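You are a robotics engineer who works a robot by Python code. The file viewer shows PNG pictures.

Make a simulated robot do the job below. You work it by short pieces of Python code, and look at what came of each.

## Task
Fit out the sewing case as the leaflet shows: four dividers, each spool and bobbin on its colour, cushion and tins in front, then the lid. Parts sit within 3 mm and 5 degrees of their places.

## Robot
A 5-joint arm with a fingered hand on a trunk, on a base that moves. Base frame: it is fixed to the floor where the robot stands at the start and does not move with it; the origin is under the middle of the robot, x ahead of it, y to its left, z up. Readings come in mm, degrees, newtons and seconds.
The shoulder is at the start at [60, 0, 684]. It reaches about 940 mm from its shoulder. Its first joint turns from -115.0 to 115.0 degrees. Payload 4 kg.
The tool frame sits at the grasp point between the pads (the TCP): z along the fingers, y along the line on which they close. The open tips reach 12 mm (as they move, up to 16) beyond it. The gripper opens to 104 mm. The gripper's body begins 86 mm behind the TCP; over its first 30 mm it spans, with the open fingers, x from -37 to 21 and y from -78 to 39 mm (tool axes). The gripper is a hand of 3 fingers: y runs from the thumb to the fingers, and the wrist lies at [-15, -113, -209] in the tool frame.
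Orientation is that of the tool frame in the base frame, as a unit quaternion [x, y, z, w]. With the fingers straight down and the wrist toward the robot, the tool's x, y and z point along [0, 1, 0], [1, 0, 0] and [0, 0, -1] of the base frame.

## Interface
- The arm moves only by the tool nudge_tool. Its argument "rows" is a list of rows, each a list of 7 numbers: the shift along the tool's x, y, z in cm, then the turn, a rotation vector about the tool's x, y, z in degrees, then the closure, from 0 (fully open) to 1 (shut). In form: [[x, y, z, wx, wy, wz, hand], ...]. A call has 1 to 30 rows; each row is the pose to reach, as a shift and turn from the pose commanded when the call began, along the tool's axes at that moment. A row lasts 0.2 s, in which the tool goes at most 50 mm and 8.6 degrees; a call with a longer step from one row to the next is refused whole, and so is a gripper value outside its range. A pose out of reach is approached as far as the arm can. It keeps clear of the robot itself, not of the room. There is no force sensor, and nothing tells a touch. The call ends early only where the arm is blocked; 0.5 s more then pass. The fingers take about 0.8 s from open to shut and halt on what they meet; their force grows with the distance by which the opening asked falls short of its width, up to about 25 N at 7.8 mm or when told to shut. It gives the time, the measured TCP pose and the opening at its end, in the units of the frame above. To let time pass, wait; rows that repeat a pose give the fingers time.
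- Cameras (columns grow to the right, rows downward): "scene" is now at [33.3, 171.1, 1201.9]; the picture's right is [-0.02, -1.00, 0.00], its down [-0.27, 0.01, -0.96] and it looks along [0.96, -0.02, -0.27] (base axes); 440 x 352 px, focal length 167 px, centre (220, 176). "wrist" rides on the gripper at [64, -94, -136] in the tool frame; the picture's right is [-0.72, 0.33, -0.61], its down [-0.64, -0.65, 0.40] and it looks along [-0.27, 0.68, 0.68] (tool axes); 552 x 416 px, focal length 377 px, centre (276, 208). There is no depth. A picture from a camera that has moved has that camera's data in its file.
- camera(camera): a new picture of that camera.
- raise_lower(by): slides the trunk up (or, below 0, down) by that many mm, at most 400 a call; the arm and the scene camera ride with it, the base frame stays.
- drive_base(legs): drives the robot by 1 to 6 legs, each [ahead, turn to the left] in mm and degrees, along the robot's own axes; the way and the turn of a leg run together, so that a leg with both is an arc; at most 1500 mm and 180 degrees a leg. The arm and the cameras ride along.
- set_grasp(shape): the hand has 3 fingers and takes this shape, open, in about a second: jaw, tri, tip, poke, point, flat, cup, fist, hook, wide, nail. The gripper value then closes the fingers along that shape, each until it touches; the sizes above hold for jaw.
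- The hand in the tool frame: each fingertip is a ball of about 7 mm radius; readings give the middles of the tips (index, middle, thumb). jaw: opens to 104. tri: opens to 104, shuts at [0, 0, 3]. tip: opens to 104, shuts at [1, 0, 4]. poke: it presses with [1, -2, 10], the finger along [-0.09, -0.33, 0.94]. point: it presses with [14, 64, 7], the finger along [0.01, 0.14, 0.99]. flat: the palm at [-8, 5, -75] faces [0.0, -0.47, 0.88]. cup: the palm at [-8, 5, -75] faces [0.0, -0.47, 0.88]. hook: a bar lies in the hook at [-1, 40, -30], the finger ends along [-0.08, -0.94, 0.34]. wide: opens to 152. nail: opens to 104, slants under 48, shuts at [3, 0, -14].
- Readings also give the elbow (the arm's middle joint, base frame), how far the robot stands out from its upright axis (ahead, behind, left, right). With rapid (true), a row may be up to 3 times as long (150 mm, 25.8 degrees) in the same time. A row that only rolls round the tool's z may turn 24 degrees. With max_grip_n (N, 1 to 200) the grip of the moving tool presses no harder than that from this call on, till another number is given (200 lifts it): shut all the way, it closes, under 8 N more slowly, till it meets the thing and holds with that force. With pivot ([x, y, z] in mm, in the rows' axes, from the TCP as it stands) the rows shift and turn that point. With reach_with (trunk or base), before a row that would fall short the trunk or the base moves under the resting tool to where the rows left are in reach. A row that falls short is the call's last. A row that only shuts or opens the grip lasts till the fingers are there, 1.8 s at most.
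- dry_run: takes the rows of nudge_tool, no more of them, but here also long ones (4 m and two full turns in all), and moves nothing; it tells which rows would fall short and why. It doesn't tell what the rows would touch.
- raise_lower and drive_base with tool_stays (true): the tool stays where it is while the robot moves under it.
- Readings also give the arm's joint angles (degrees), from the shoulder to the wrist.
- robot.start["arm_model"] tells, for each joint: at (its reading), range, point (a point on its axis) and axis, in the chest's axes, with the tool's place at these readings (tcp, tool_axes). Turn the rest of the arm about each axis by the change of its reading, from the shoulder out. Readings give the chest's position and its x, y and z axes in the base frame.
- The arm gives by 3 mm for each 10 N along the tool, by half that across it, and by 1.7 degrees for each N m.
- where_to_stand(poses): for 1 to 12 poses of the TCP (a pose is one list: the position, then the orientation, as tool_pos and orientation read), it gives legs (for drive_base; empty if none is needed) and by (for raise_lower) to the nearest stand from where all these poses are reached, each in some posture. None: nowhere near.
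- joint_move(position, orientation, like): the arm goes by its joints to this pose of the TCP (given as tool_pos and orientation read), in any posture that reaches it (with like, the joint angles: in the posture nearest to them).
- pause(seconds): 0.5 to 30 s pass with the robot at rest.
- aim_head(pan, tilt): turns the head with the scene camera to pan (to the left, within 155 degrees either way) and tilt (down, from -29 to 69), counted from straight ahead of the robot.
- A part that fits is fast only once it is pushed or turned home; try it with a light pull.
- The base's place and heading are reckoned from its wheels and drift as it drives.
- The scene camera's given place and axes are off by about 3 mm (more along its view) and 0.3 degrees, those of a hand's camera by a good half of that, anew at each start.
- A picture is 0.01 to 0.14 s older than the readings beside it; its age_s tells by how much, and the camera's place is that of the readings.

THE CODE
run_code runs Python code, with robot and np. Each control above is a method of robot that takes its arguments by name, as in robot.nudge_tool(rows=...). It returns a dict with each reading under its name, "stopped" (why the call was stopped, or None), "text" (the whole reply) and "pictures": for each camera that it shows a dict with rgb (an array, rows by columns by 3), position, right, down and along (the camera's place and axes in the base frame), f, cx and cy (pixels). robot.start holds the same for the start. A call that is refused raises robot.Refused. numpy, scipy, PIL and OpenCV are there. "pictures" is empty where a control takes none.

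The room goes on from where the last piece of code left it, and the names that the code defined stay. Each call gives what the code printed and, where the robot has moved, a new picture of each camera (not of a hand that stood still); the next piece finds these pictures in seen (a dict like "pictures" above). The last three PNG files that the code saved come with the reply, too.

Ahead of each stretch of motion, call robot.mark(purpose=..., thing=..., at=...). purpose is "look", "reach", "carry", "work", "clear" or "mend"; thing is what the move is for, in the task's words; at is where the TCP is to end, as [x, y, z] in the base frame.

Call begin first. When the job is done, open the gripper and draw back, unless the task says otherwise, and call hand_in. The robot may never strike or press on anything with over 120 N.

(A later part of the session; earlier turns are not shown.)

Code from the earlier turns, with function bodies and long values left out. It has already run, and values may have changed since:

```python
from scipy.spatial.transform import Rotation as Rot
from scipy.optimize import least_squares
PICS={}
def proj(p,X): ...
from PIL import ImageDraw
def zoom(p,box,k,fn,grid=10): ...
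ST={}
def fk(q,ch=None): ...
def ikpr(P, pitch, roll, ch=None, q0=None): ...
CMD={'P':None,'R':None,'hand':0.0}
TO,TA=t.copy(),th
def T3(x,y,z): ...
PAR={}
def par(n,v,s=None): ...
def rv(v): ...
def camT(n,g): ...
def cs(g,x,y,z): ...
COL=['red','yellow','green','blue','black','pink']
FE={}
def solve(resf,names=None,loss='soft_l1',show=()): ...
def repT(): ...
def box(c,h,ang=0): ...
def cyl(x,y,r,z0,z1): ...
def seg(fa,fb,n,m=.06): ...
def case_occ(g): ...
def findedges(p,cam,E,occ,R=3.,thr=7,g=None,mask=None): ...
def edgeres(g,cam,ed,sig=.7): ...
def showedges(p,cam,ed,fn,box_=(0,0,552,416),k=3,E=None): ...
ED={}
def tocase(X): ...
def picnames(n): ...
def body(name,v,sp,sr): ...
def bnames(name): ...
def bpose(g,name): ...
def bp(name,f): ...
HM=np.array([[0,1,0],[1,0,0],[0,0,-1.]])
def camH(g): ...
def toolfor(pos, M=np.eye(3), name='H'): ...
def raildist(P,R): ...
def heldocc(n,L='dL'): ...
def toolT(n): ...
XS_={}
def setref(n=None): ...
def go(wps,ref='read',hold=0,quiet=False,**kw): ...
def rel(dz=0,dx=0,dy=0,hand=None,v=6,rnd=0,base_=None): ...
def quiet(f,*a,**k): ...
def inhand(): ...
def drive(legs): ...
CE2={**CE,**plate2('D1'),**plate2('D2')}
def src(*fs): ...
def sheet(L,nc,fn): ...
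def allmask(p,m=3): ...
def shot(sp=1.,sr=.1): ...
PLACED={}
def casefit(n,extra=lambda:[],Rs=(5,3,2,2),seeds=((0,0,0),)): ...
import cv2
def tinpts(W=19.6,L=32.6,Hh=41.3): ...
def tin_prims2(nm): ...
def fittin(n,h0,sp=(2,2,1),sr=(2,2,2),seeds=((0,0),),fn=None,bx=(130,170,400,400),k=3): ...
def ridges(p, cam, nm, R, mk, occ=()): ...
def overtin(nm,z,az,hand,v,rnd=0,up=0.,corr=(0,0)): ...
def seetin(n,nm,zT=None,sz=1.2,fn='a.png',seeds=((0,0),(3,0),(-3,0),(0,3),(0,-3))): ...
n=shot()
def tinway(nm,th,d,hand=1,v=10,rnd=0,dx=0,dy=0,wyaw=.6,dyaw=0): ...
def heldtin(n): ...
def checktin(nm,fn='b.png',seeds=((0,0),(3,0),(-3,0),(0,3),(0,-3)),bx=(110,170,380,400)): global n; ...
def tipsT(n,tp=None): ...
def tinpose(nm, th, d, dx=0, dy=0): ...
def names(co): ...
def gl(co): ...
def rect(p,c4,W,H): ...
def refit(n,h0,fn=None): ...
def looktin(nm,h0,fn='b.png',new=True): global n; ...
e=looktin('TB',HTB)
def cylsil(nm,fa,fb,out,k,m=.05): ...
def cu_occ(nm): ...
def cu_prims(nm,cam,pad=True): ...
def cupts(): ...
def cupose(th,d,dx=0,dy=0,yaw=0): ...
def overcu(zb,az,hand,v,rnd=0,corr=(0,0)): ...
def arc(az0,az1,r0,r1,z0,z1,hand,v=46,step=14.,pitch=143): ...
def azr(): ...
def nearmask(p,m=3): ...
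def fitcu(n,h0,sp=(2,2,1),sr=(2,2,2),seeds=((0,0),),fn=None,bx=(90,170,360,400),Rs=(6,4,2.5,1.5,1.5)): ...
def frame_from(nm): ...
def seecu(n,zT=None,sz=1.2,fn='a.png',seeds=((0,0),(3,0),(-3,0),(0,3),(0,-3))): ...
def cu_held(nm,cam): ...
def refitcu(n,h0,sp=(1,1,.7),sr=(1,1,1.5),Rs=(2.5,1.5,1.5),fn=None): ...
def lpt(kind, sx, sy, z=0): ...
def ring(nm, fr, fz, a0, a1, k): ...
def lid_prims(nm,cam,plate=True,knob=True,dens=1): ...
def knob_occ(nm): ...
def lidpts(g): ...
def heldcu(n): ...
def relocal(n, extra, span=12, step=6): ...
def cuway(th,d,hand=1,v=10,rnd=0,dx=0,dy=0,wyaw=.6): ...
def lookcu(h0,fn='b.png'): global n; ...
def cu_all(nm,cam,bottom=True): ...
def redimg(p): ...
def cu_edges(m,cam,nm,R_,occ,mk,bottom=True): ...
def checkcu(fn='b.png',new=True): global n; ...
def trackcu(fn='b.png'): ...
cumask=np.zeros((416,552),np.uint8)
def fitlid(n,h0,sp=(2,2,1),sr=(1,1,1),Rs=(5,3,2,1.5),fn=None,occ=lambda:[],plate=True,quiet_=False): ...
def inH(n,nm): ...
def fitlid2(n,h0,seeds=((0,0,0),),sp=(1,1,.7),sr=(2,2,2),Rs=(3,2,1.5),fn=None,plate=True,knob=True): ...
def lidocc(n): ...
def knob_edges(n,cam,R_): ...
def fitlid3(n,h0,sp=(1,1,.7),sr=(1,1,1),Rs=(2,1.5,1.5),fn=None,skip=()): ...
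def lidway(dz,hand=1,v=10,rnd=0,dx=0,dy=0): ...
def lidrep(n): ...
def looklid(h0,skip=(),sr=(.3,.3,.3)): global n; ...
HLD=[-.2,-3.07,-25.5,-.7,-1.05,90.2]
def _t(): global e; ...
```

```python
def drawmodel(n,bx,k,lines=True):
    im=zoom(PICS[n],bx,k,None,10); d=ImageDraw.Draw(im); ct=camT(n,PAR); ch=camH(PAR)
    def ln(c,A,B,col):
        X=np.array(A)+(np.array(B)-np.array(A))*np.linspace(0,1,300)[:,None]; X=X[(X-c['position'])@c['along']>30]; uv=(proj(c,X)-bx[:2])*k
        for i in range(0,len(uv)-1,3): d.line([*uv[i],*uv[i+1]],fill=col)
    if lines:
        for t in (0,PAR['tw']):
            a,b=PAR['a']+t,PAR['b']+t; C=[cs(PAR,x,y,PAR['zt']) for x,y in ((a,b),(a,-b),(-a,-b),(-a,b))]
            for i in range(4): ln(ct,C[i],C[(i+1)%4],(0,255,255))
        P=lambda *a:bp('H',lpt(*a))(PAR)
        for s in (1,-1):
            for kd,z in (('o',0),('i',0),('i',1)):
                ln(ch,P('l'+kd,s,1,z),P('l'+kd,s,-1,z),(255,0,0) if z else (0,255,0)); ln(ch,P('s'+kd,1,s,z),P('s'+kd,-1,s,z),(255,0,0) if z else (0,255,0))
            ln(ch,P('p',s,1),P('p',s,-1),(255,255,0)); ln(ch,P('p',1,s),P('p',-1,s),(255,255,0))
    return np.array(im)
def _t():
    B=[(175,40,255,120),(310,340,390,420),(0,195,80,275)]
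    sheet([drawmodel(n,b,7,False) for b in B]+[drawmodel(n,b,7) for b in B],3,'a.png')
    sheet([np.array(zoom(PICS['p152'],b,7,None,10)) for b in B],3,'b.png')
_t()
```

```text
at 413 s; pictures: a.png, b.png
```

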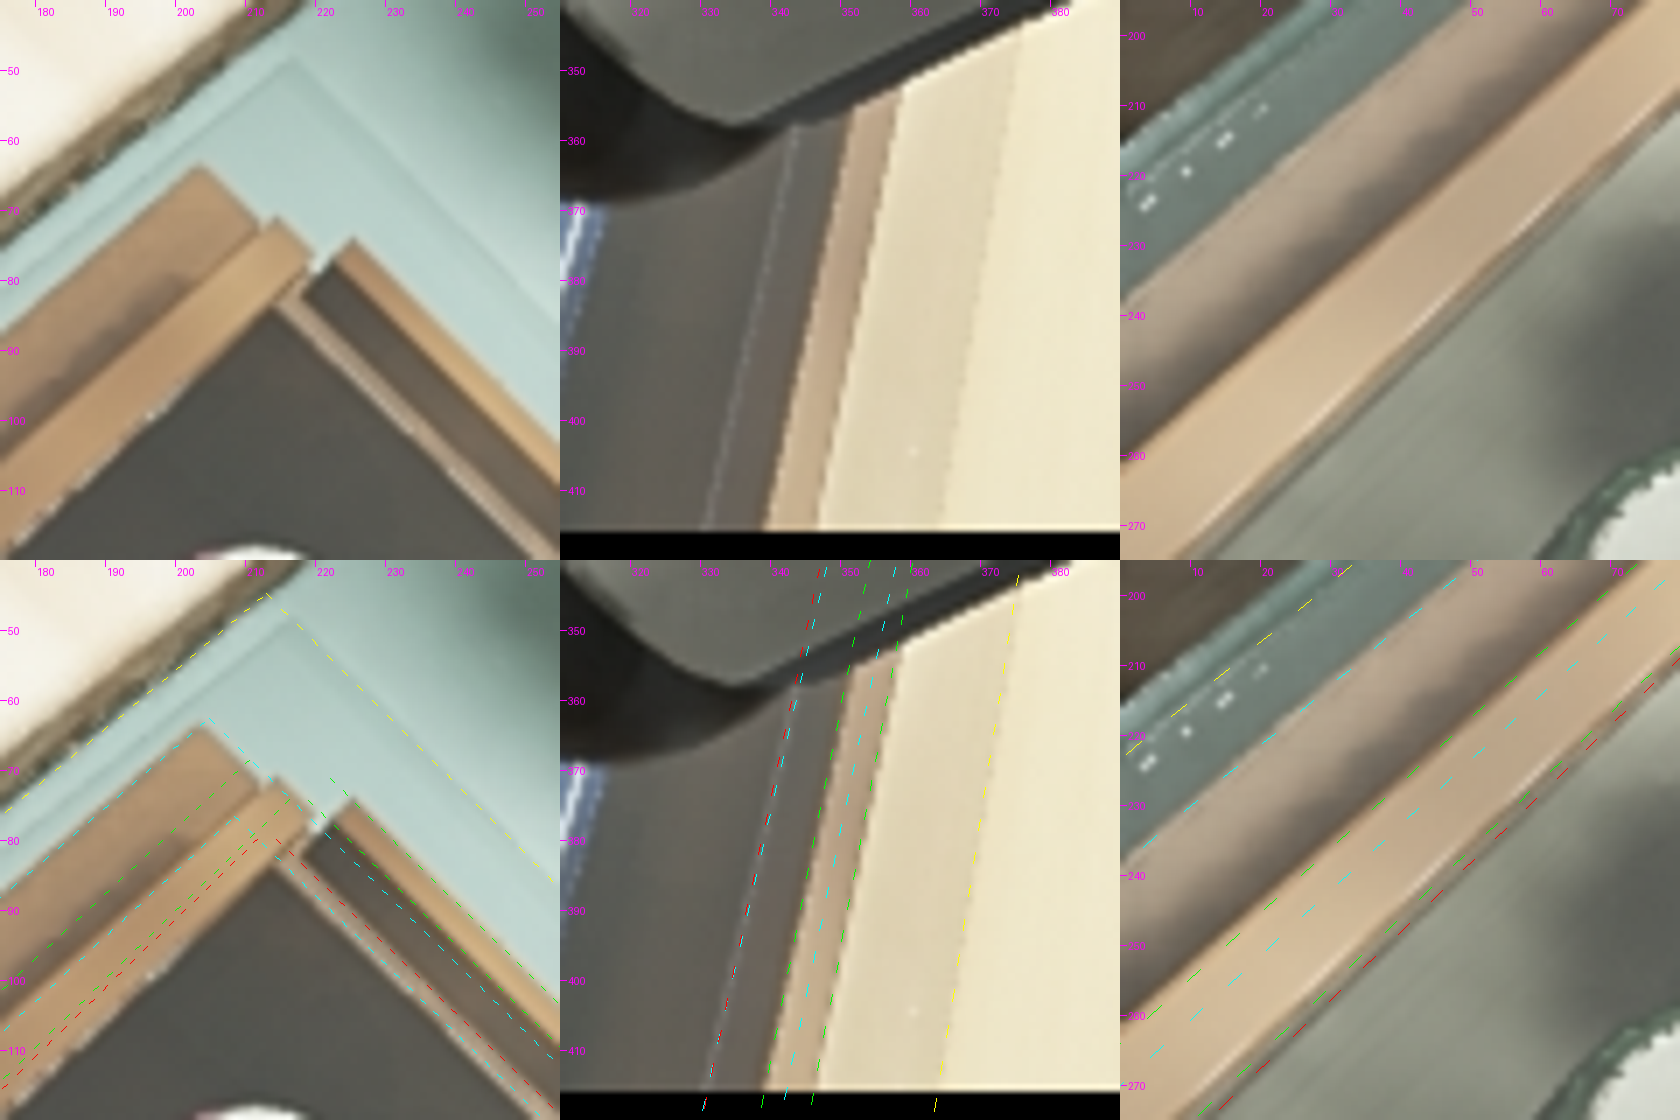

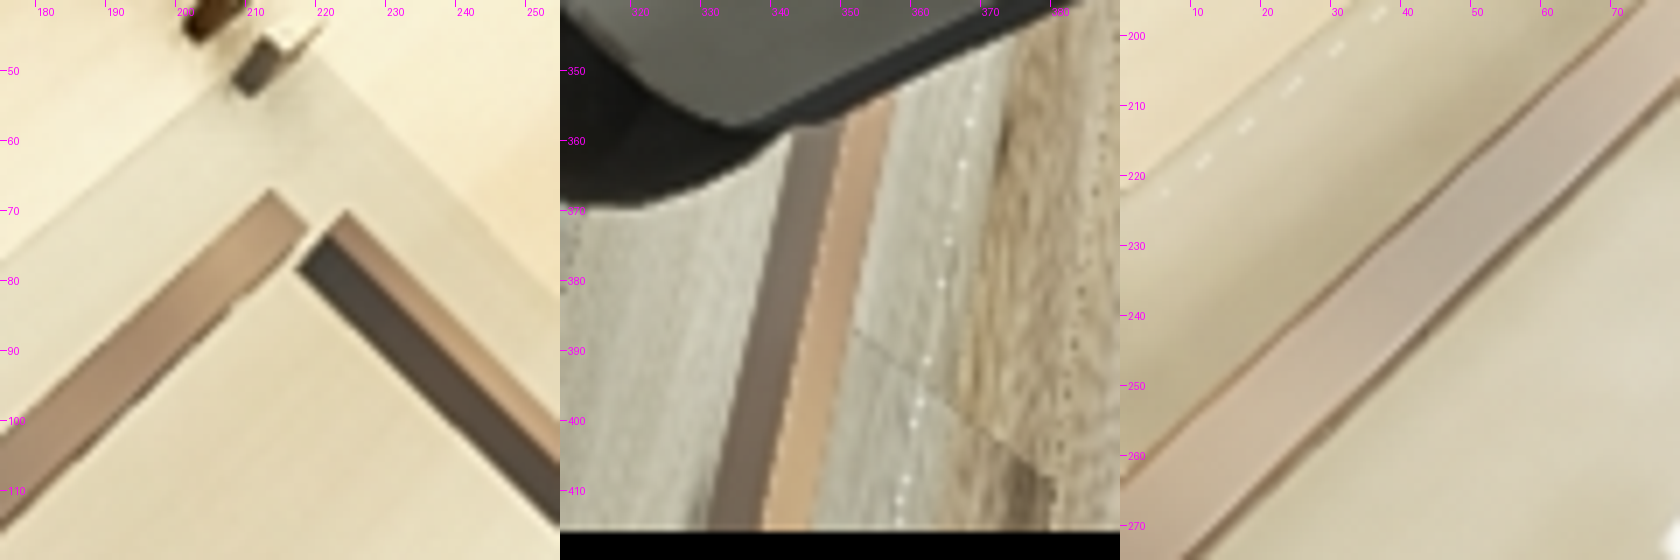

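```python
print([k for k in CE2 if k[0] in 'DS'], [k for k in PAR if k.startswith(('S1','S2','D1','D2'))]); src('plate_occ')
def circ(fc,fr,k=14):
    a=np.linspace(0,2*np.pi,k,endpoint=False)
    return lambda g,c:(fc(g)+fr(g)*np.c_[np.cos(a),np.sin(a),0*a],np.c_[-np.sin(a),np.cos(a),0*a])
CE3={}; N3=[]
for c_ in COL:
    X=FE['sd_'+c_](PAR)
    for k,v,s in (('x',X[0],1.),('y',X[1],1.),('z',914.4,.7)): par('u'+c_+k,v,s); N3.append('u'+c_+k)
    CE3['hole'+c_]=circ(lambda g,c_=c_:np.array([g['u'+c_+k] for k in 'xyz']),lambda g:g['uHR'],8)
    CE3['lab'+c_]=circ(lambda g,c_=c_:np.array([g['u'+c_+k] for k in 'xyz']),lambda g:g['uLR'],14)
par('uHR',3.6,.7); par('uLR',13.3,1.); N3+=['uHR','uLR']
for i,(ax,v) in enumerate((('y',45),('y',-45),('x',30),('x',-30))):
    for k,v0,s in (('p',v,1.),('s',0,.6),('z',904,.6)): par(f'v{i}{k}',v0,s); N3.append(f'v{i}{k}')
    for s in (1,-1):
        for j,(t0,t1) in enumerate(((-82,82),) if ax=='y' else ((-126,-50),(-40,40),(50,126))):
            pt=lambda g,t,i=i,s=s,ax=ax:cs(g,*((t,g[f'v{i}p']+g[f'v{i}s']*t/100+s*g['vT'+ax]) if ax=='y' else (g[f'v{i}p']+g[f'v{i}s']*t/100+s*g['vT'+ax],t)),g[f'v{i}z'])
            CE3[f'v{i}{s}{j}']=seg(lambda g,pt=pt,t=t0:pt(g,t),lambda g,pt=pt,t=t1:pt(g,t),14 if ax=='y' else 6,.02)
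par('vTx',2.7,.4); par('vTy',2.7,.4); N3+=['vTx','vTy']
RIM={k:v for k,v in CE2.items() if k[-2:] in ('ti','to')}
def occ5(): return case_occ(PAR)[:8]+[o for k,o in PLACED.items() if not k.startswith('sp_')]+[cyl(*FE['sd_'+c_](PAR)[:2],15,871,913) for c_ in COL]
def _t():
    ms=['p137','p138','p140','p141','p142','p146','p147','p148','p124','p126','p153']; ms=ms[:-1]
    for R_ in (3,2,1.5):
        eds={m:findedges(PICS[m],camT(m,PAR),CE3,occ5(),R_,thr=8,mask=allmask(PICS[m],3)|(cumask if m in('p137','p138') else 0)) for m in ms}
        solve(lambda g:np.concatenate([edgeres(g,C[m],eds[m],.5) for m in ms]),N3,show=N3 if R_<2 else ()) if (C:={m:camT(m,PAR) for m in ms}) else None
    showedges(PICS['p148'],camT('p148',PAR),eds['p148'],'a.png',(0,0,350,300),4)
_t()
```

```text
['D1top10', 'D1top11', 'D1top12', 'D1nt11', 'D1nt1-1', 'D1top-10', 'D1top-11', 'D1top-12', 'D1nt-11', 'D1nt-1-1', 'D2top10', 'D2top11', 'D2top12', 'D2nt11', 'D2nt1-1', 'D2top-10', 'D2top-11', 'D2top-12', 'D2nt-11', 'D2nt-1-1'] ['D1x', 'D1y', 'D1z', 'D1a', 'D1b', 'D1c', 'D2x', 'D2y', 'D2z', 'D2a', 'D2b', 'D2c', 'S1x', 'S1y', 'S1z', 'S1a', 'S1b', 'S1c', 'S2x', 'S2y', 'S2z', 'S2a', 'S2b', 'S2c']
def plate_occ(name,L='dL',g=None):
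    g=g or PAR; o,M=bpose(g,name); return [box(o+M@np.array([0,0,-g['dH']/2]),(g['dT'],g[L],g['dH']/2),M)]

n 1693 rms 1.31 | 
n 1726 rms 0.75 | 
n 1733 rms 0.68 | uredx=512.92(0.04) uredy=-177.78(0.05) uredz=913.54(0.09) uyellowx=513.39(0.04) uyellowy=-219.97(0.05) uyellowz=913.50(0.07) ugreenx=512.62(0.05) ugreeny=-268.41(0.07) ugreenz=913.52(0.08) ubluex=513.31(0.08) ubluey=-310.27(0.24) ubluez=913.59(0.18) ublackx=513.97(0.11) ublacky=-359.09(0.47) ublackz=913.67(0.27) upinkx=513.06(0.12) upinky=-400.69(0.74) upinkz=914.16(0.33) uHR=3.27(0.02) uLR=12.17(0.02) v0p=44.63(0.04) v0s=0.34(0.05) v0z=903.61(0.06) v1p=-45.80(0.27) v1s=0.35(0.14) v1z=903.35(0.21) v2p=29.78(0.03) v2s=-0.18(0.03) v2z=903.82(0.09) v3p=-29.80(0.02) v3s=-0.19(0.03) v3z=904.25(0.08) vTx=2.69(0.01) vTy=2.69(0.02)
at 413 s; pictures: a.png
```

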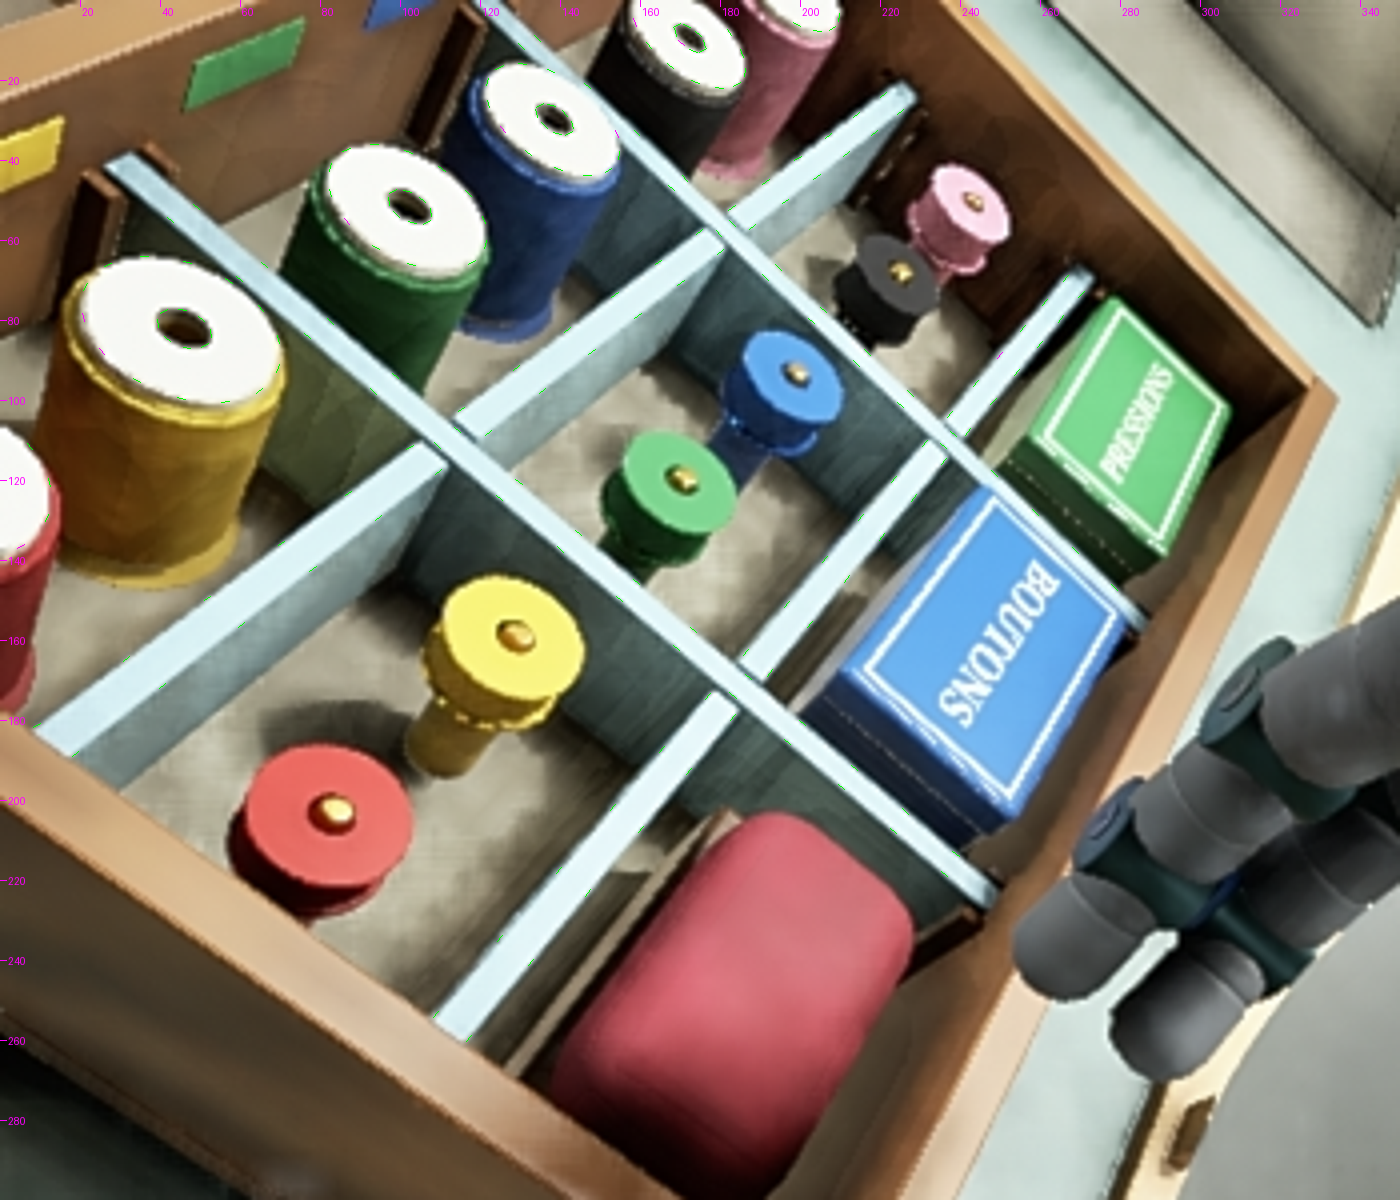

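```python
def casefit3(n,Rs=(4,2,1.5),fn='b.png'):
    for k in picnames(n): PAR[k]=0.
    E=dict(CE3); E['bo']=seg(lambda g:cs(g,g['a']+g['tw'],60,g['zt']),lambda g:cs(g,g['a']+g['tw'],-g['b']-g['tw'],g['zt']),24,.02)
    for R_ in Rs:
        ED[n]=findedges(PICS[n],camT(n,PAR),E,occ5()[8:]+lidocc(n)[:2]+lidocc(n)[4:6]+lidocc(n)[-1:],R_,thr=7,mask=allmask(PICS[n],3)); SD=quiet(solve,lambda g:edgeres(g,camT(n,g),ED[n],.5),picnames(n))
    r_=edgeres(PAR,camT(n,PAR),ED[n],.5); print('case',(np.abs(r_)<1).sum(),'of',len(r_),np.array([PAR[k] for k in picnames(n)]),'sd',np.array([SD[k] for k in picnames(n)]))
    if fn: showedges(PICS[n],camT(n,PAR),ED[n],fn,(0,30,400,416),3)
def lidanchor(n,pts,h0,sp=(.5,.5,.5),sr=(1,1,1),skip=('lib-1',)):
    cam=camH(PAR); body('H',h0,sp,sr); mk=allmask(PICS[n],3)
    pr=lambda g:np.concatenate([(proj(cam,bp('H',lpt(*a))(g))[0]-b)/.35 for a,b in pts]) if pts else np.zeros(0)
    ed=knob_edges(n,cam,2)
    if pts: quiet(solve,lambda g:np.r_[pr(g),edgeres(g,cam,ed,.5)],bnames('H'))
    for R_ in (2,1.5,1.2):
        E={k:v for k,v in lid_prims('H',cam,knob=False,dens=1.5).items() if k not in skip}
        ed=findedges(PICS[n],cam,E,knob_occ('H'),R_,thr=5,mask=mk)+knob_edges(n,cam,2); SD=quiet(solve,lambda g:np.r_[pr(g),edgeres(g,cam,ed,.5)],bnames('H'))
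    r_=edgeres(PAR,cam,ed,.5); print(n,'lid fit',(np.abs(r_)<1).sum(),'of',len(r_),inhand(),'sd',np.array([SD[k] for k in bnames('H')]),'points',np.abs(pr(PAR)*.35).max().round(2) if pts else '')
    print({e_[0]:round(float(edgeres(PAR,cam,[e_],1.).mean()),2) for e_ in ed})
BX=[(175,40,255,120),(310,340,390,420),(0,195,80,275)]
def _t():
    global e,M_
    lidanchor(n,[(('lo',1,-1,0),(214.6,70.9)),(('li',1,-1,0),(220.1,76)),(('so',1,-1,0),(225.6,74)),(('si',1,-1,0),(222.9,76.9)),(('si',1,-1,1),(218.3,82.1)),(('p',1,-1,0),(217,48.1))],HLD)
    casefit3(n); e,M_=lidrep(n); sheet([drawmodel(n,b,7) for b in BX],3,'a.png')
_t()
```

```text
p154 lid fit 107 of 120 [ -0.41  -3.34 -25.86  -0.11  -0.63  89.48] sd [0.12 0.04 0.1  0.05 0.07 0.03] points 0.5
{'lo1': -0.12, 'pl1': 0.23, 'lo-1': -0.1, 'li-1': -0.08, 'pl-1': -0.01, 'so-1': -0.06, 'si-1': -0.05, 'sib-1': -0.16, 'ps-1': 0.16, 'kfar': 0.18, 'kbot': 0.03}
case 119 of 179 [ 0.68 -1.08  0.47  0.1   0.05  0.04] sd [0.27 0.2  0.23 0.07 0.08 0.03]
lid off [ 1.33 -1.85 14.13] tilt (x,y rise) [-0.37  0.73] yaw -0.59 TCP [ 458.45 -291.95  965.37]
back    left: x gap -1.36 y gap 4.05 lip over rim 9.2 | right: x gap 1.33 y gap -1.20 lip over rim 5.9
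front   left: x gap 3.91 y gap 2.33 lip over rim 10.3 | right: x gap 1.22 y gap 0.51 lip over rim 7.1
at 413 s; pictures: b.png, a.png
```

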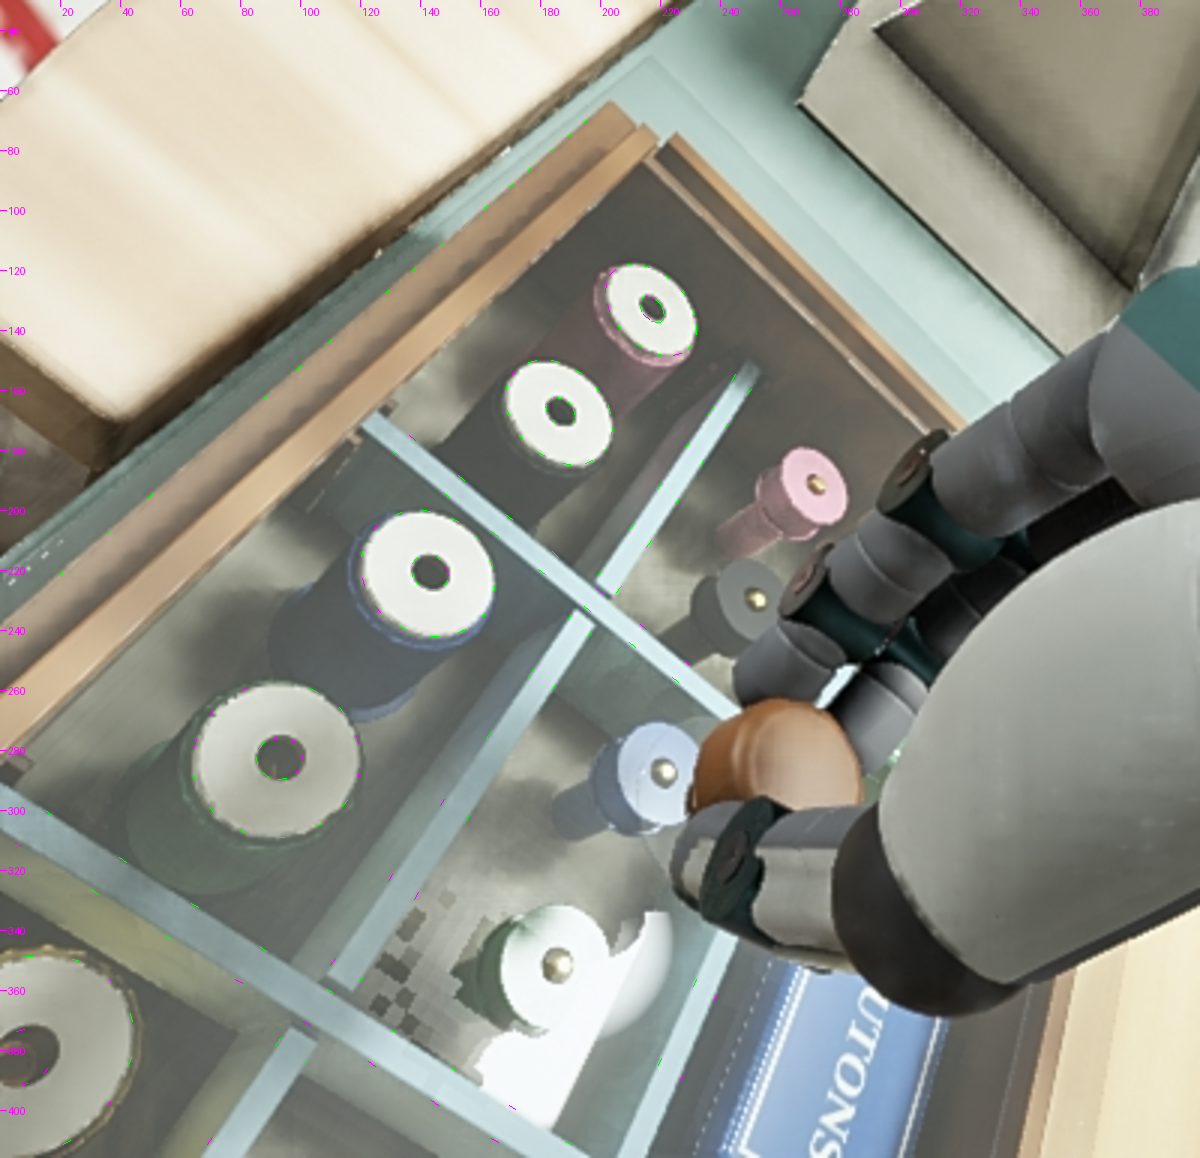

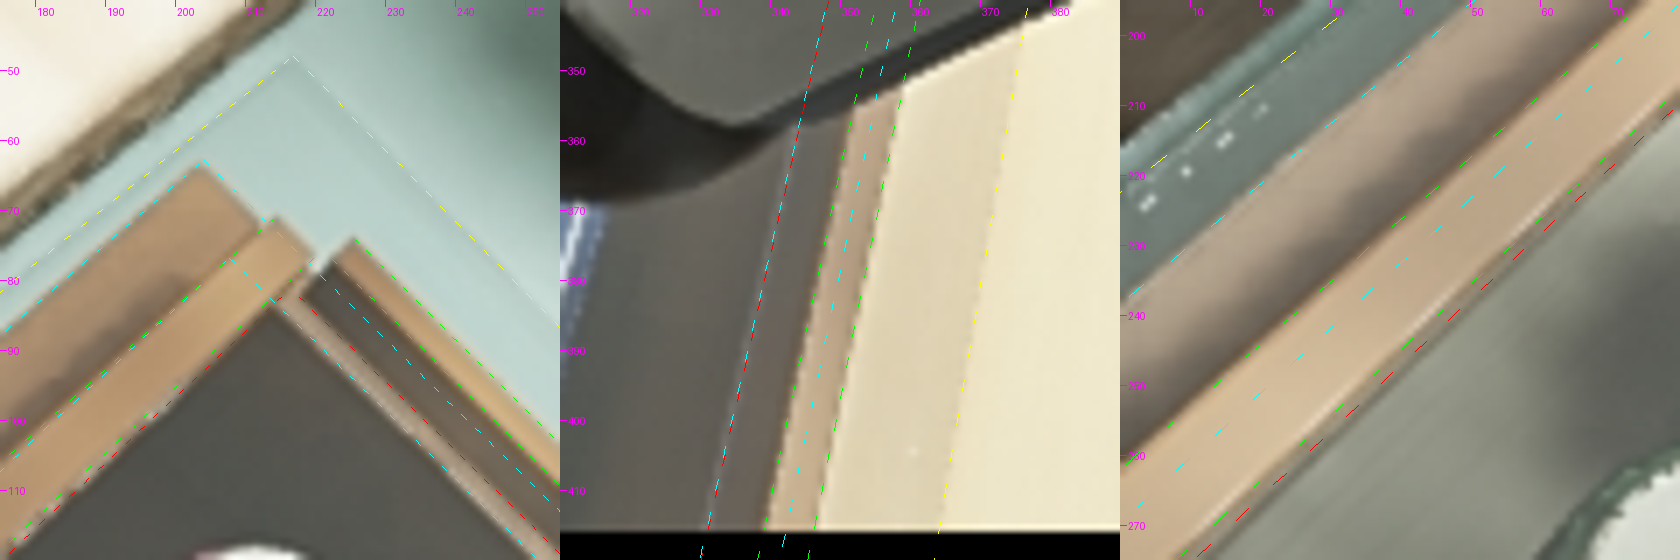

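```python
def cornerpts(n,ref,pts):
    # follow the lip's far corner from picture ref by its look
    a=cv2.resize(PICS[ref]['rgb'],None,fx=4,fy=4,interpolation=cv2.INTER_CUBIC); b=cv2.resize(PICS[n]['rgb'],None,fx=4,fy=4,interpolation=cv2.INTER_CUBIC); out=[]
    for k,(u,v) in pts:
        x,y=int(u*4),int(v*4); r=cv2.matchTemplate(b[y-44:y+44,x-44:x+44],a[y-14:y+14,x-14:x+14],cv2.TM_CCOEFF_NORMED); j,i=np.unravel_index(r.argmax(),r.shape); out.append((k,(u+(i-30)/4,v+(j-30)/4),round(float(r.max()),2)))
    return out
PT154=[(('lo',1,-1,0),(214.6,70.9)),(('so',1,-1,0),(225.6,74)),(('p',1,-1,0),(217,48.1))]
def looklid(h0):
    global n
    n=shot(); c=cornerpts(n,'p154',PT154); print(c); lidanchor(n,[(k,p) for k,p,s in c if s>.85],h0); casefit3(n); r=lidrep(n)
    sheet([drawmodel(n,b,7,False) for b in BX]+[drawmodel(n,b,7) for b in BX],3,'a.png'); return r
def _t():
    global e,M_
    h0=inhand(); setref(n); w=lidway(9.4,v=3); print(lidway.err,w[0]-CMD['P'],w[1]-XS_['pr'][0],w[2]-XS_['pr'][1])
    go([w],ref='keep',hold=2); e,M_=looklid(h0)
_t()
```

```text
[ 0.    0.82 -0.04] [-1.05  2.25 -4.75] -0.7391212226879418 -0.7648850344127587
t 414.2 P [1023.6  166.9  959.5] err [-1.93  1.19 -1.12] rot err [-0.03  0.04 -0.1 ] w 17.2 q [-88.5  44.4  74.6  24.1  -2.4] chest [1111.5, 869.7, 1093.3] base [1110.4, 871.5, 178.3]
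[(('lo', 1, -1, 0), (np.float64(220.6), np.float64(69.4)), 0.76), (('so', 1, -1, 0), (np.float64(225.35), np.float64(73.75)), 0.83), (('p', 1, -1, 0), (np.float64(217.25), np.float64(47.85)), 0.91)]
p155 lid fit 102 of 113 [ -0.37  -3.33 -25.89  -0.13  -0.71  89.53] sd [0.12 0.04 0.1  0.05 0.07 0.04] points 0.45
{'lo1': -0.11, 'pl1': 0.31, 'lo-1': 0.15, 'li-1': -0.18, 'pl-1': -0.15, 'so-1': -0.05, 'si-1': 0.02, 'sib-1': -0.16, 'ps-1': 0.16, 'kfar': 0.11, 'kbot': 0.01}
case 116 of 181 [ 0.17 -2.01 -0.46  0.11  0.02 -0.03] sd [0.26 0.18 0.22 0.06 0.08 0.03]
lid off [ 0.37 -0.84  8.93] tilt (x,y rise) [-0.78  0.17] yaw 0.02 TCP [ 457.73 -290.62  960.18]
back    left: x gap 1.00 y gap 2.20 lip over rim 2.1 | right: x gap 0.97 y gap 0.62 lip over rim 1.3
front   left: x gap 1.56 y gap 2.25 lip over rim 4.5 | right: x gap 1.59 y gap 0.57 lip over rim 3.8
at 414 s; pictures: scene, wrist, b.png, a.png
```

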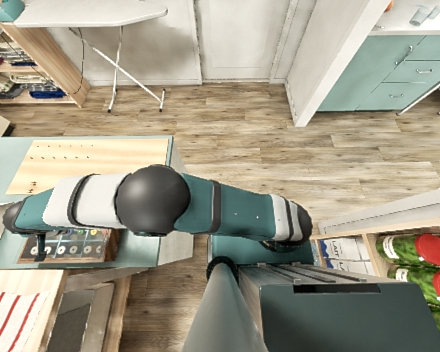

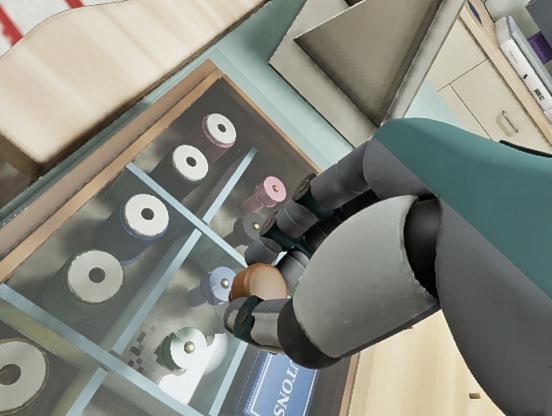

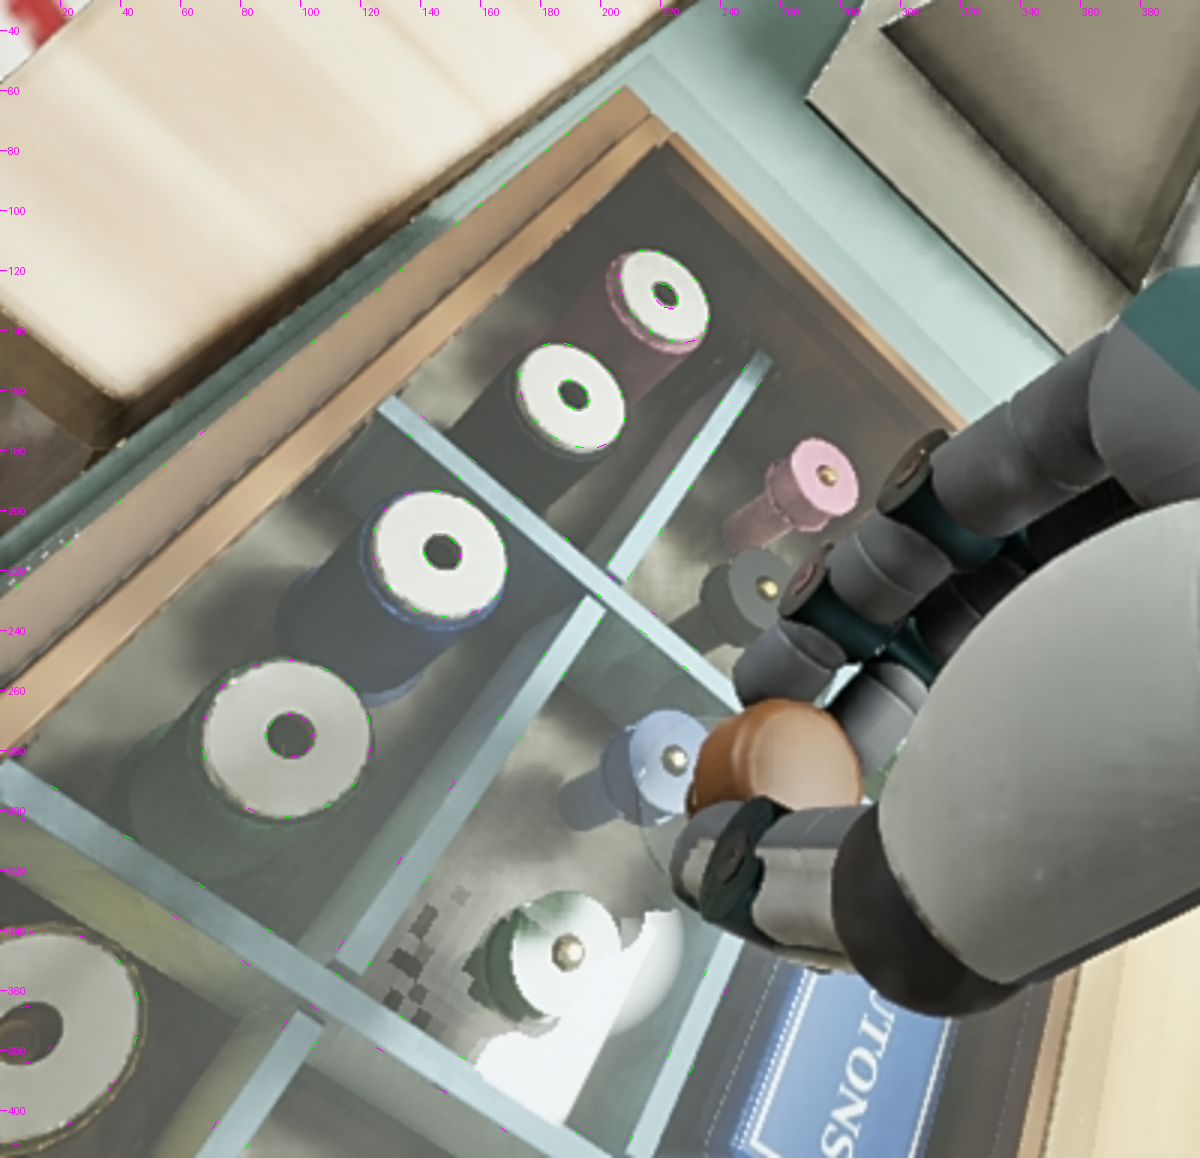

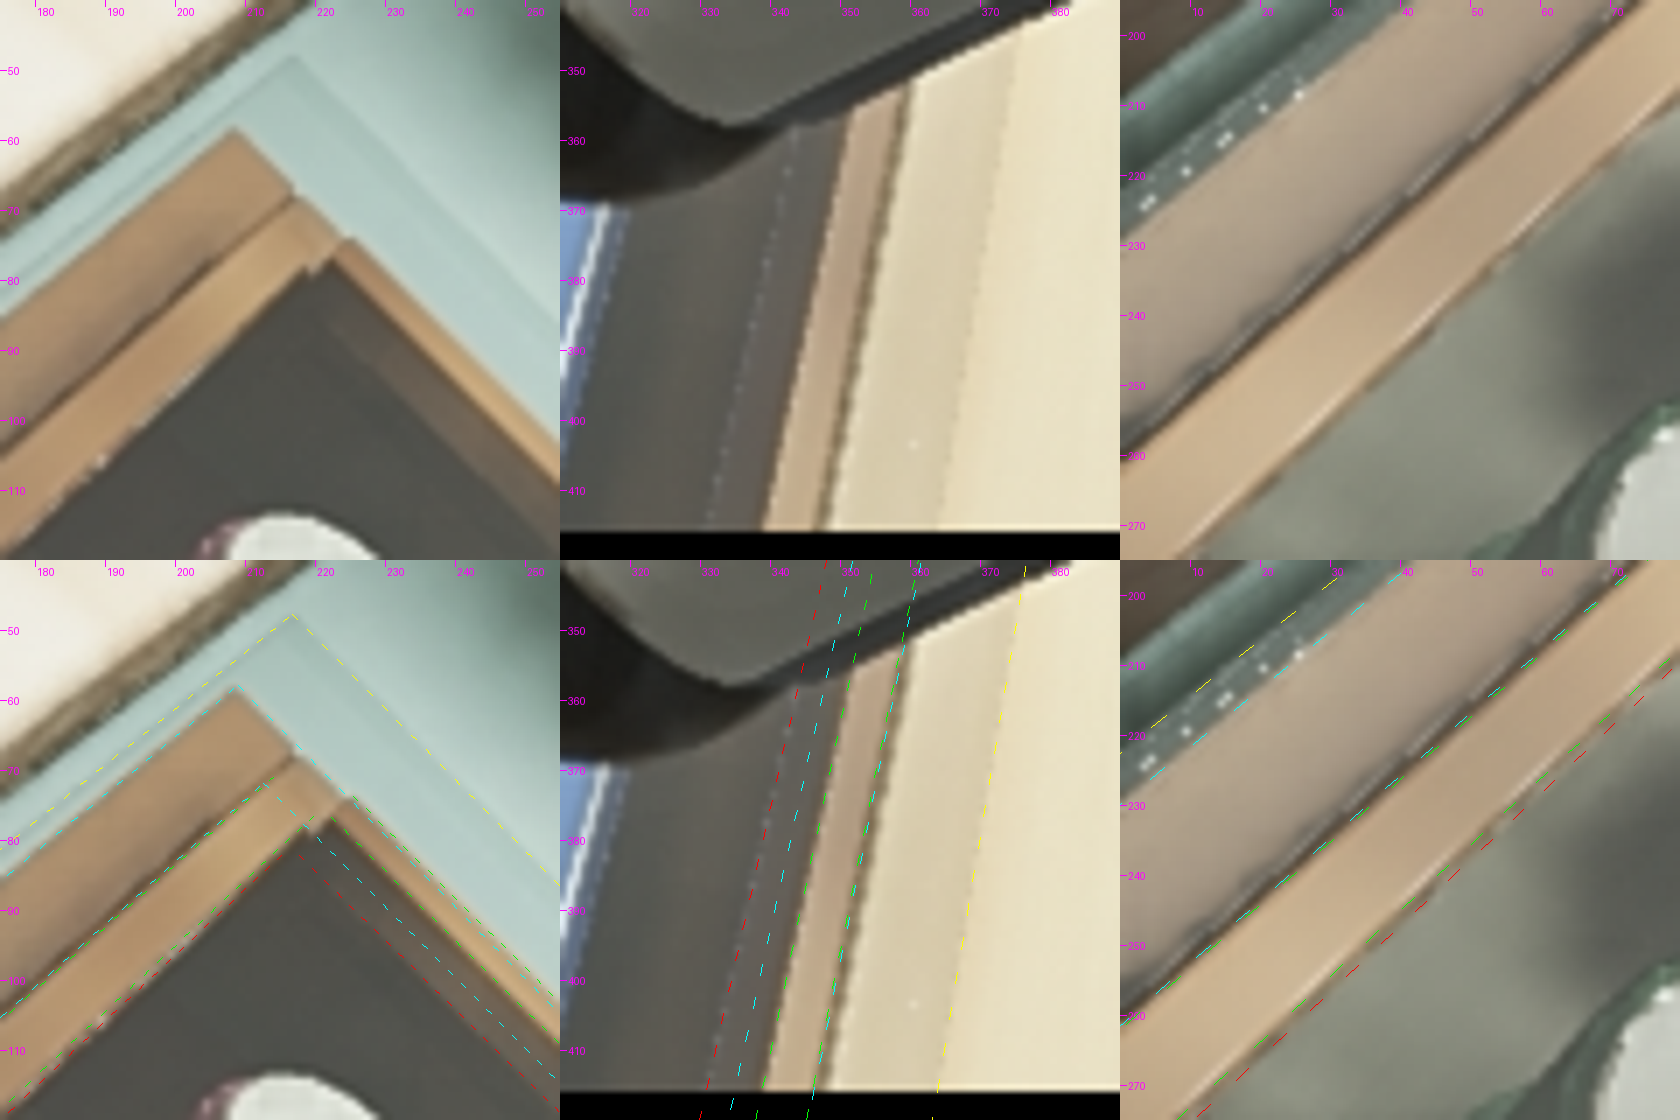

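```python
def looklid(h0):
    global n
    n=shot(); c=cornerpts(n,'p154',PT154[2:]); print(c); lidanchor(n,[(k,p) for k,p,s in c if s>.85],h0,skip=('lib-1','sib-1','lo-1')); casefit3(n); r=lidrep(n)
    sheet([drawmodel(n,b,7,False) for b in BX]+[drawmodel(n,b,7) for b in BX],3,'a.png'); return r
def _t():
    global e,M_
    h0=inhand(); go([rel(-.5,dx=-.2,dy=.9,v=1.2,rnd=.3),rel(-7.4,dx=-.2,dy=1.2,v=2)],ref='keep',hold=1); e,M_=looklid(h0)
_t()
```

```text
t 415.7 P [1023.5  167.1  951.5] err [-1.86  0.19 -1.72] rot err [-0.15  0.04 -0.07] w 17.8 q [-88.6  44.7  75.4  22.9  -2.3] chest [1111.5, 869.7, 1093.3] base [1110.4, 871.5, 178.3]
[(('p', 1, -1, 0), (np.float64(217.75), np.float64(46.1)), 0.94)]
p156 lid fit 75 of 96 [ -0.03  -3.35 -25.75  -0.23  -1.43  89.63] sd [0.13 0.04 0.11 0.05 0.08 0.04] points 0.26
{'lo1': -0.24, 'pl1': 0.51, 'li-1': 0.03, 'pl-1': 0.15, 'so-1': 1.21, 'si-1': -0.36, 'ps-1': -0.19, 'kfar': 0.05, 'kbot': -0.18}
case 110 of 186 [ 0.83 -1.38 -0.18  0.09  0.04  0.02] sd [0.24 0.17 0.21 0.06 0.08 0.03]
lid off [0.85 0.15 1.26] tilt (x,y rise) [ 0.01 -0.06] yaw 0.14 TCP [ 458.18 -289.23  952.38]
back    left: x gap 0.72 y gap 1.05 lip over rim -4.8 | right: x gap 0.12 y gap 1.75 lip over rim -4.6
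front   left: x gap 1.82 y gap 1.46 lip over rim -4.9 | right: x gap 2.42 y gap 1.35 lip over rim -4.6
at 416 s; pictures: scene, wrist, b.png, a.png
```

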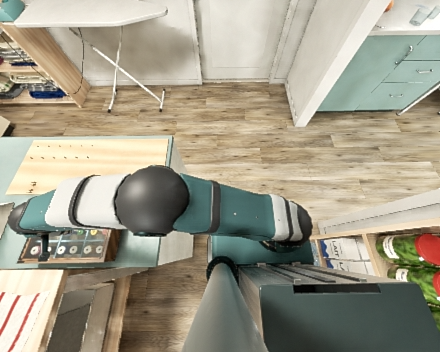

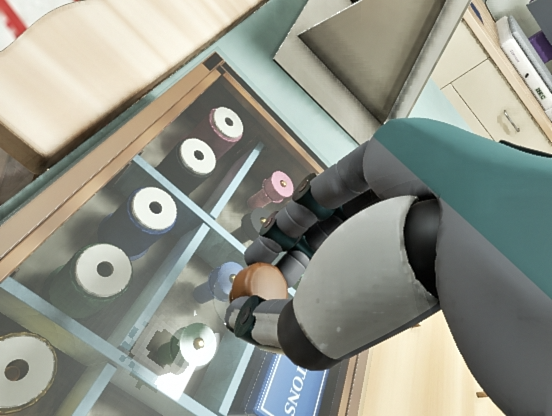

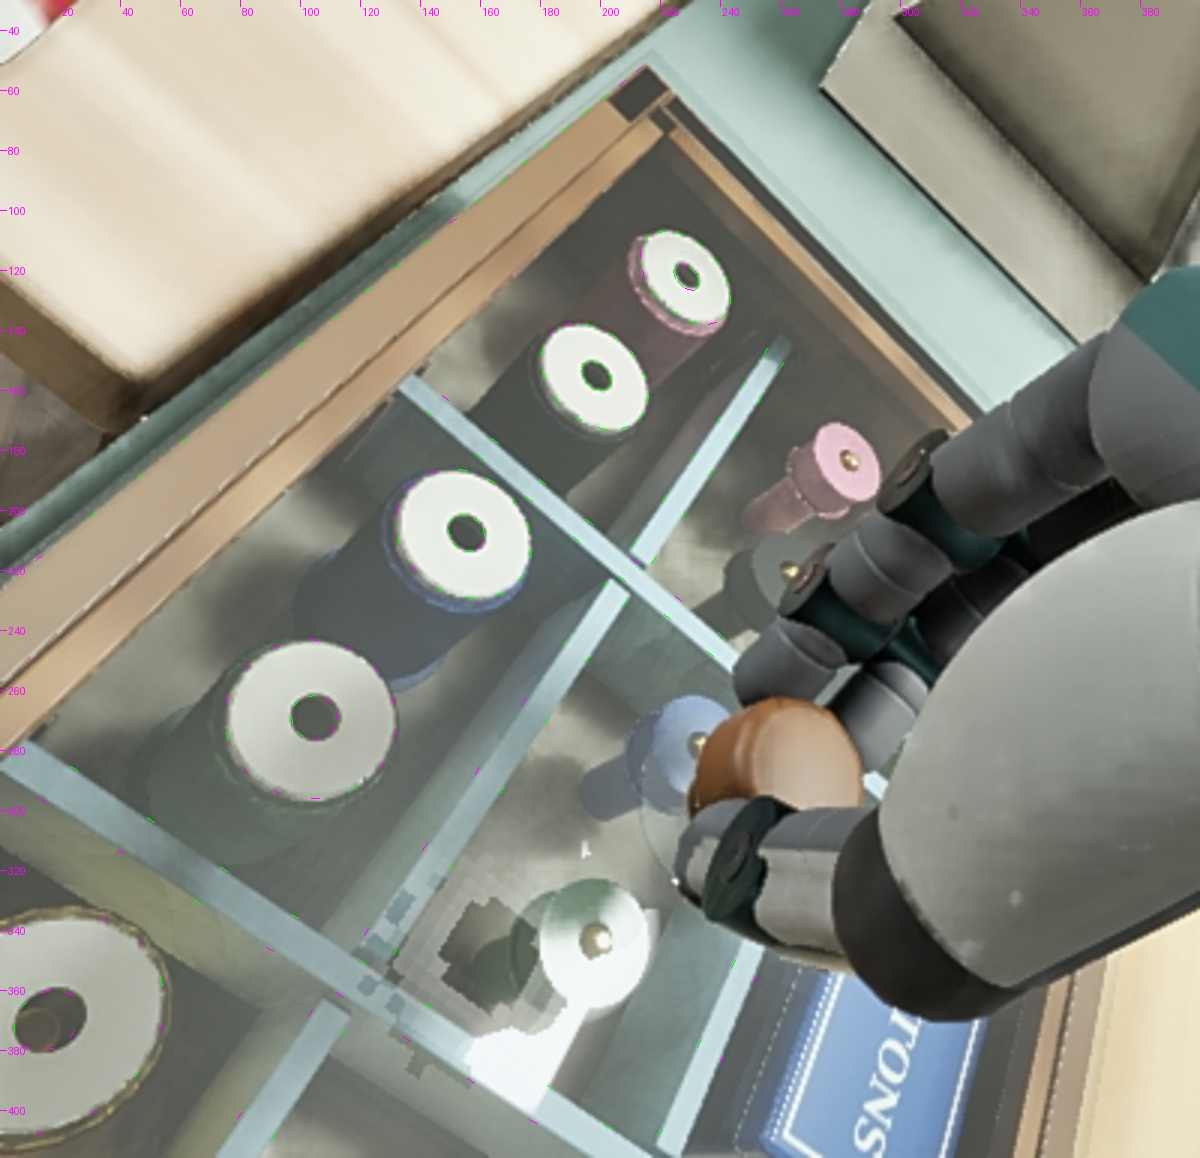

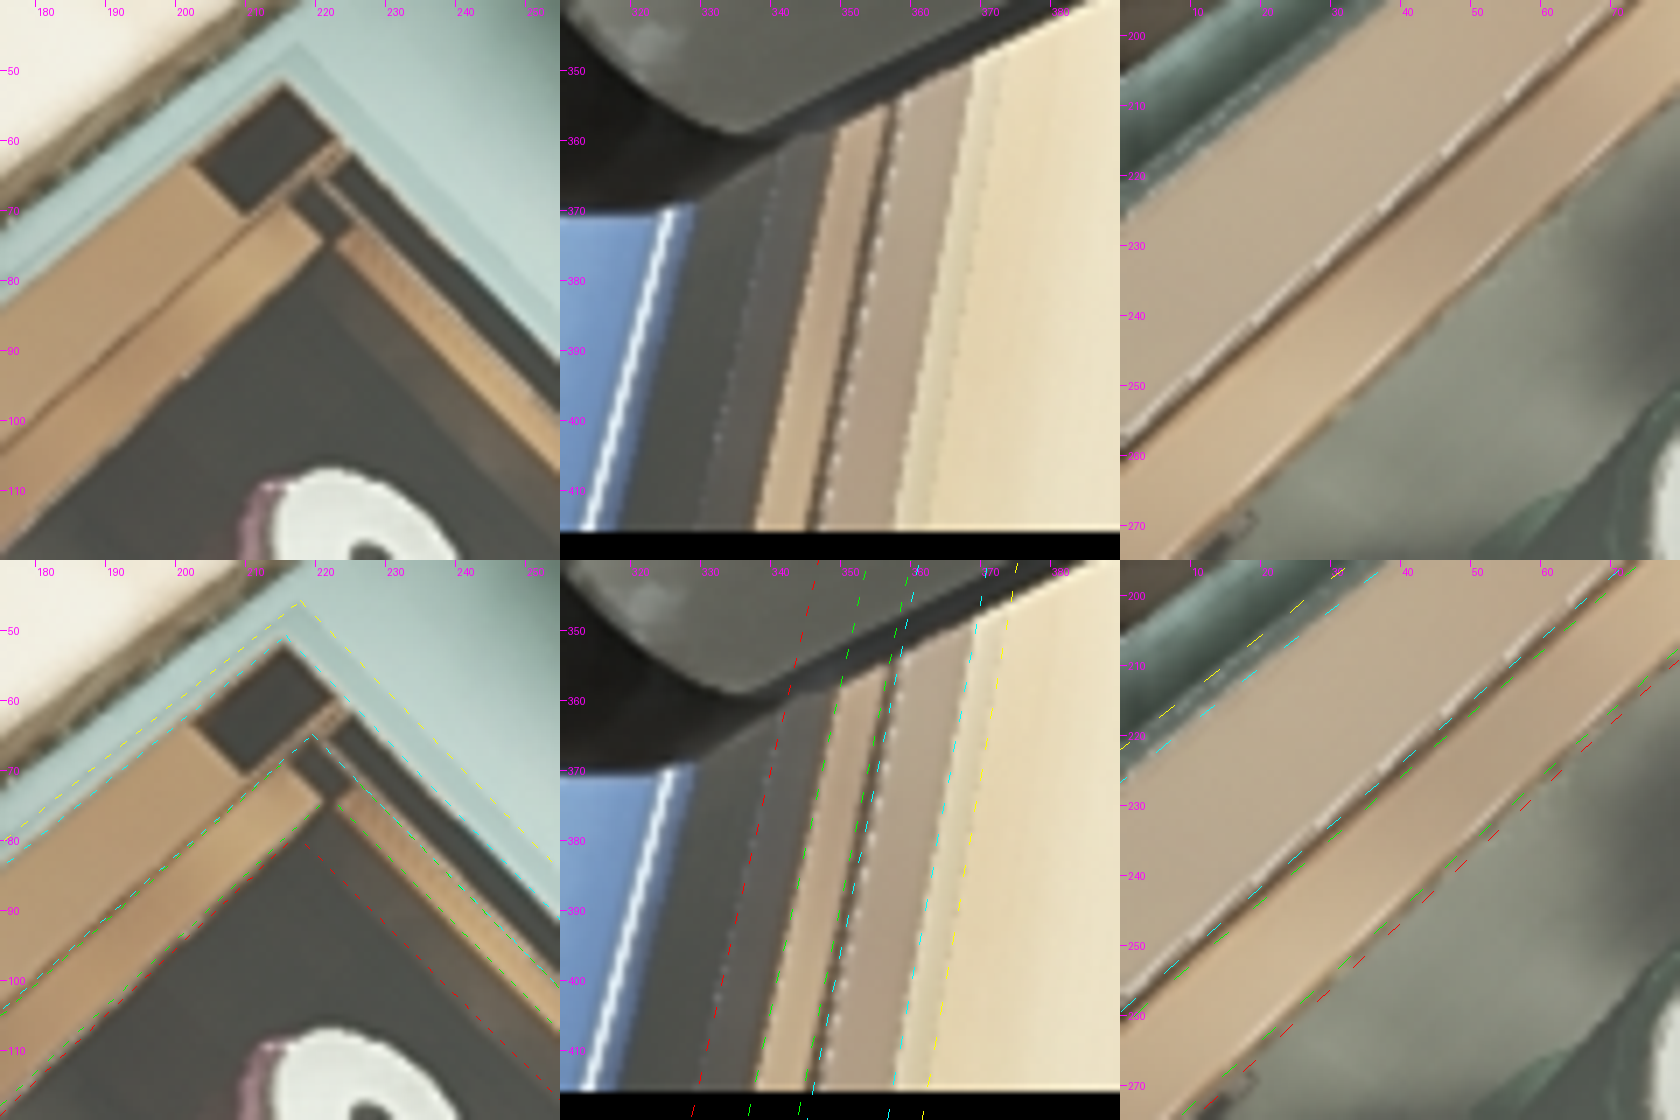

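```python
def _t():
    global e,M_
    robot.mark(purpose='work',thing='lid',at=(CMD['P']-[0,0,1]).tolist())
    h0=inhand(); go([rel(-4.2,dx=-.4,v=2)],ref='keep',hold=1); print(ST['fingertips']); e,M_=looklid(h0)
_t()
```

```text
t 416.6 P [1024.5  167.9  951.9] err [-0.46  0.97  2.88] rot err [-0.26 -0.07 -0.04] w 17.7 q [-88.6  44.8  75.5  22.5  -2.3] chest [1111.5, 870.3, 1093.5] base [1110.4, 871.5, 178.3]
[[6.4, 14.0, 3.7], [-11.2, 15.8, 3.4], [0.2, -16.1, 2.1]]
[(('p', 1, -1, 0), (np.float64(217.75), np.float64(46.1)), 0.92)]
p157 lid fit 85 of 97 [  0.18  -3.42 -25.16   0.14  -1.46  89.66] sd [0.12 0.04 0.11 0.05 0.08 0.04] points 0.08
{'lo1': -0.23, 'pl1': 0.51, 'li-1': -0.05, 'pl-1': 0.1, 'so-1': 0.08, 'si-1': -0.12, 'ps-1': 0.11, 'kfar': -0.04, 'kbot': -0.26}
case 119 of 185 [ 0.96 -1.67 -0.47  0.11  0.01  0.02] sd [0.24 0.16 0.21 0.06 0.08 0.03]
lid off [ 0.85 -0.24  1.21] tilt (x,y rise) [-0.04  0.06] yaw 0.15 TCP [ 458.27 -289.29  951.72]
back    left: x gap 0.74 y gap 1.43 lip over rim -4.7 | right: x gap 0.11 y gap 1.38 lip over rim -5.0
front   left: x gap 1.80 y gap 1.85 lip over rim -4.6 | right: x gap 2.44 y gap 0.96 lip over rim -4.9
at 417 s; pictures: scene, wrist, b.png, a.png
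```

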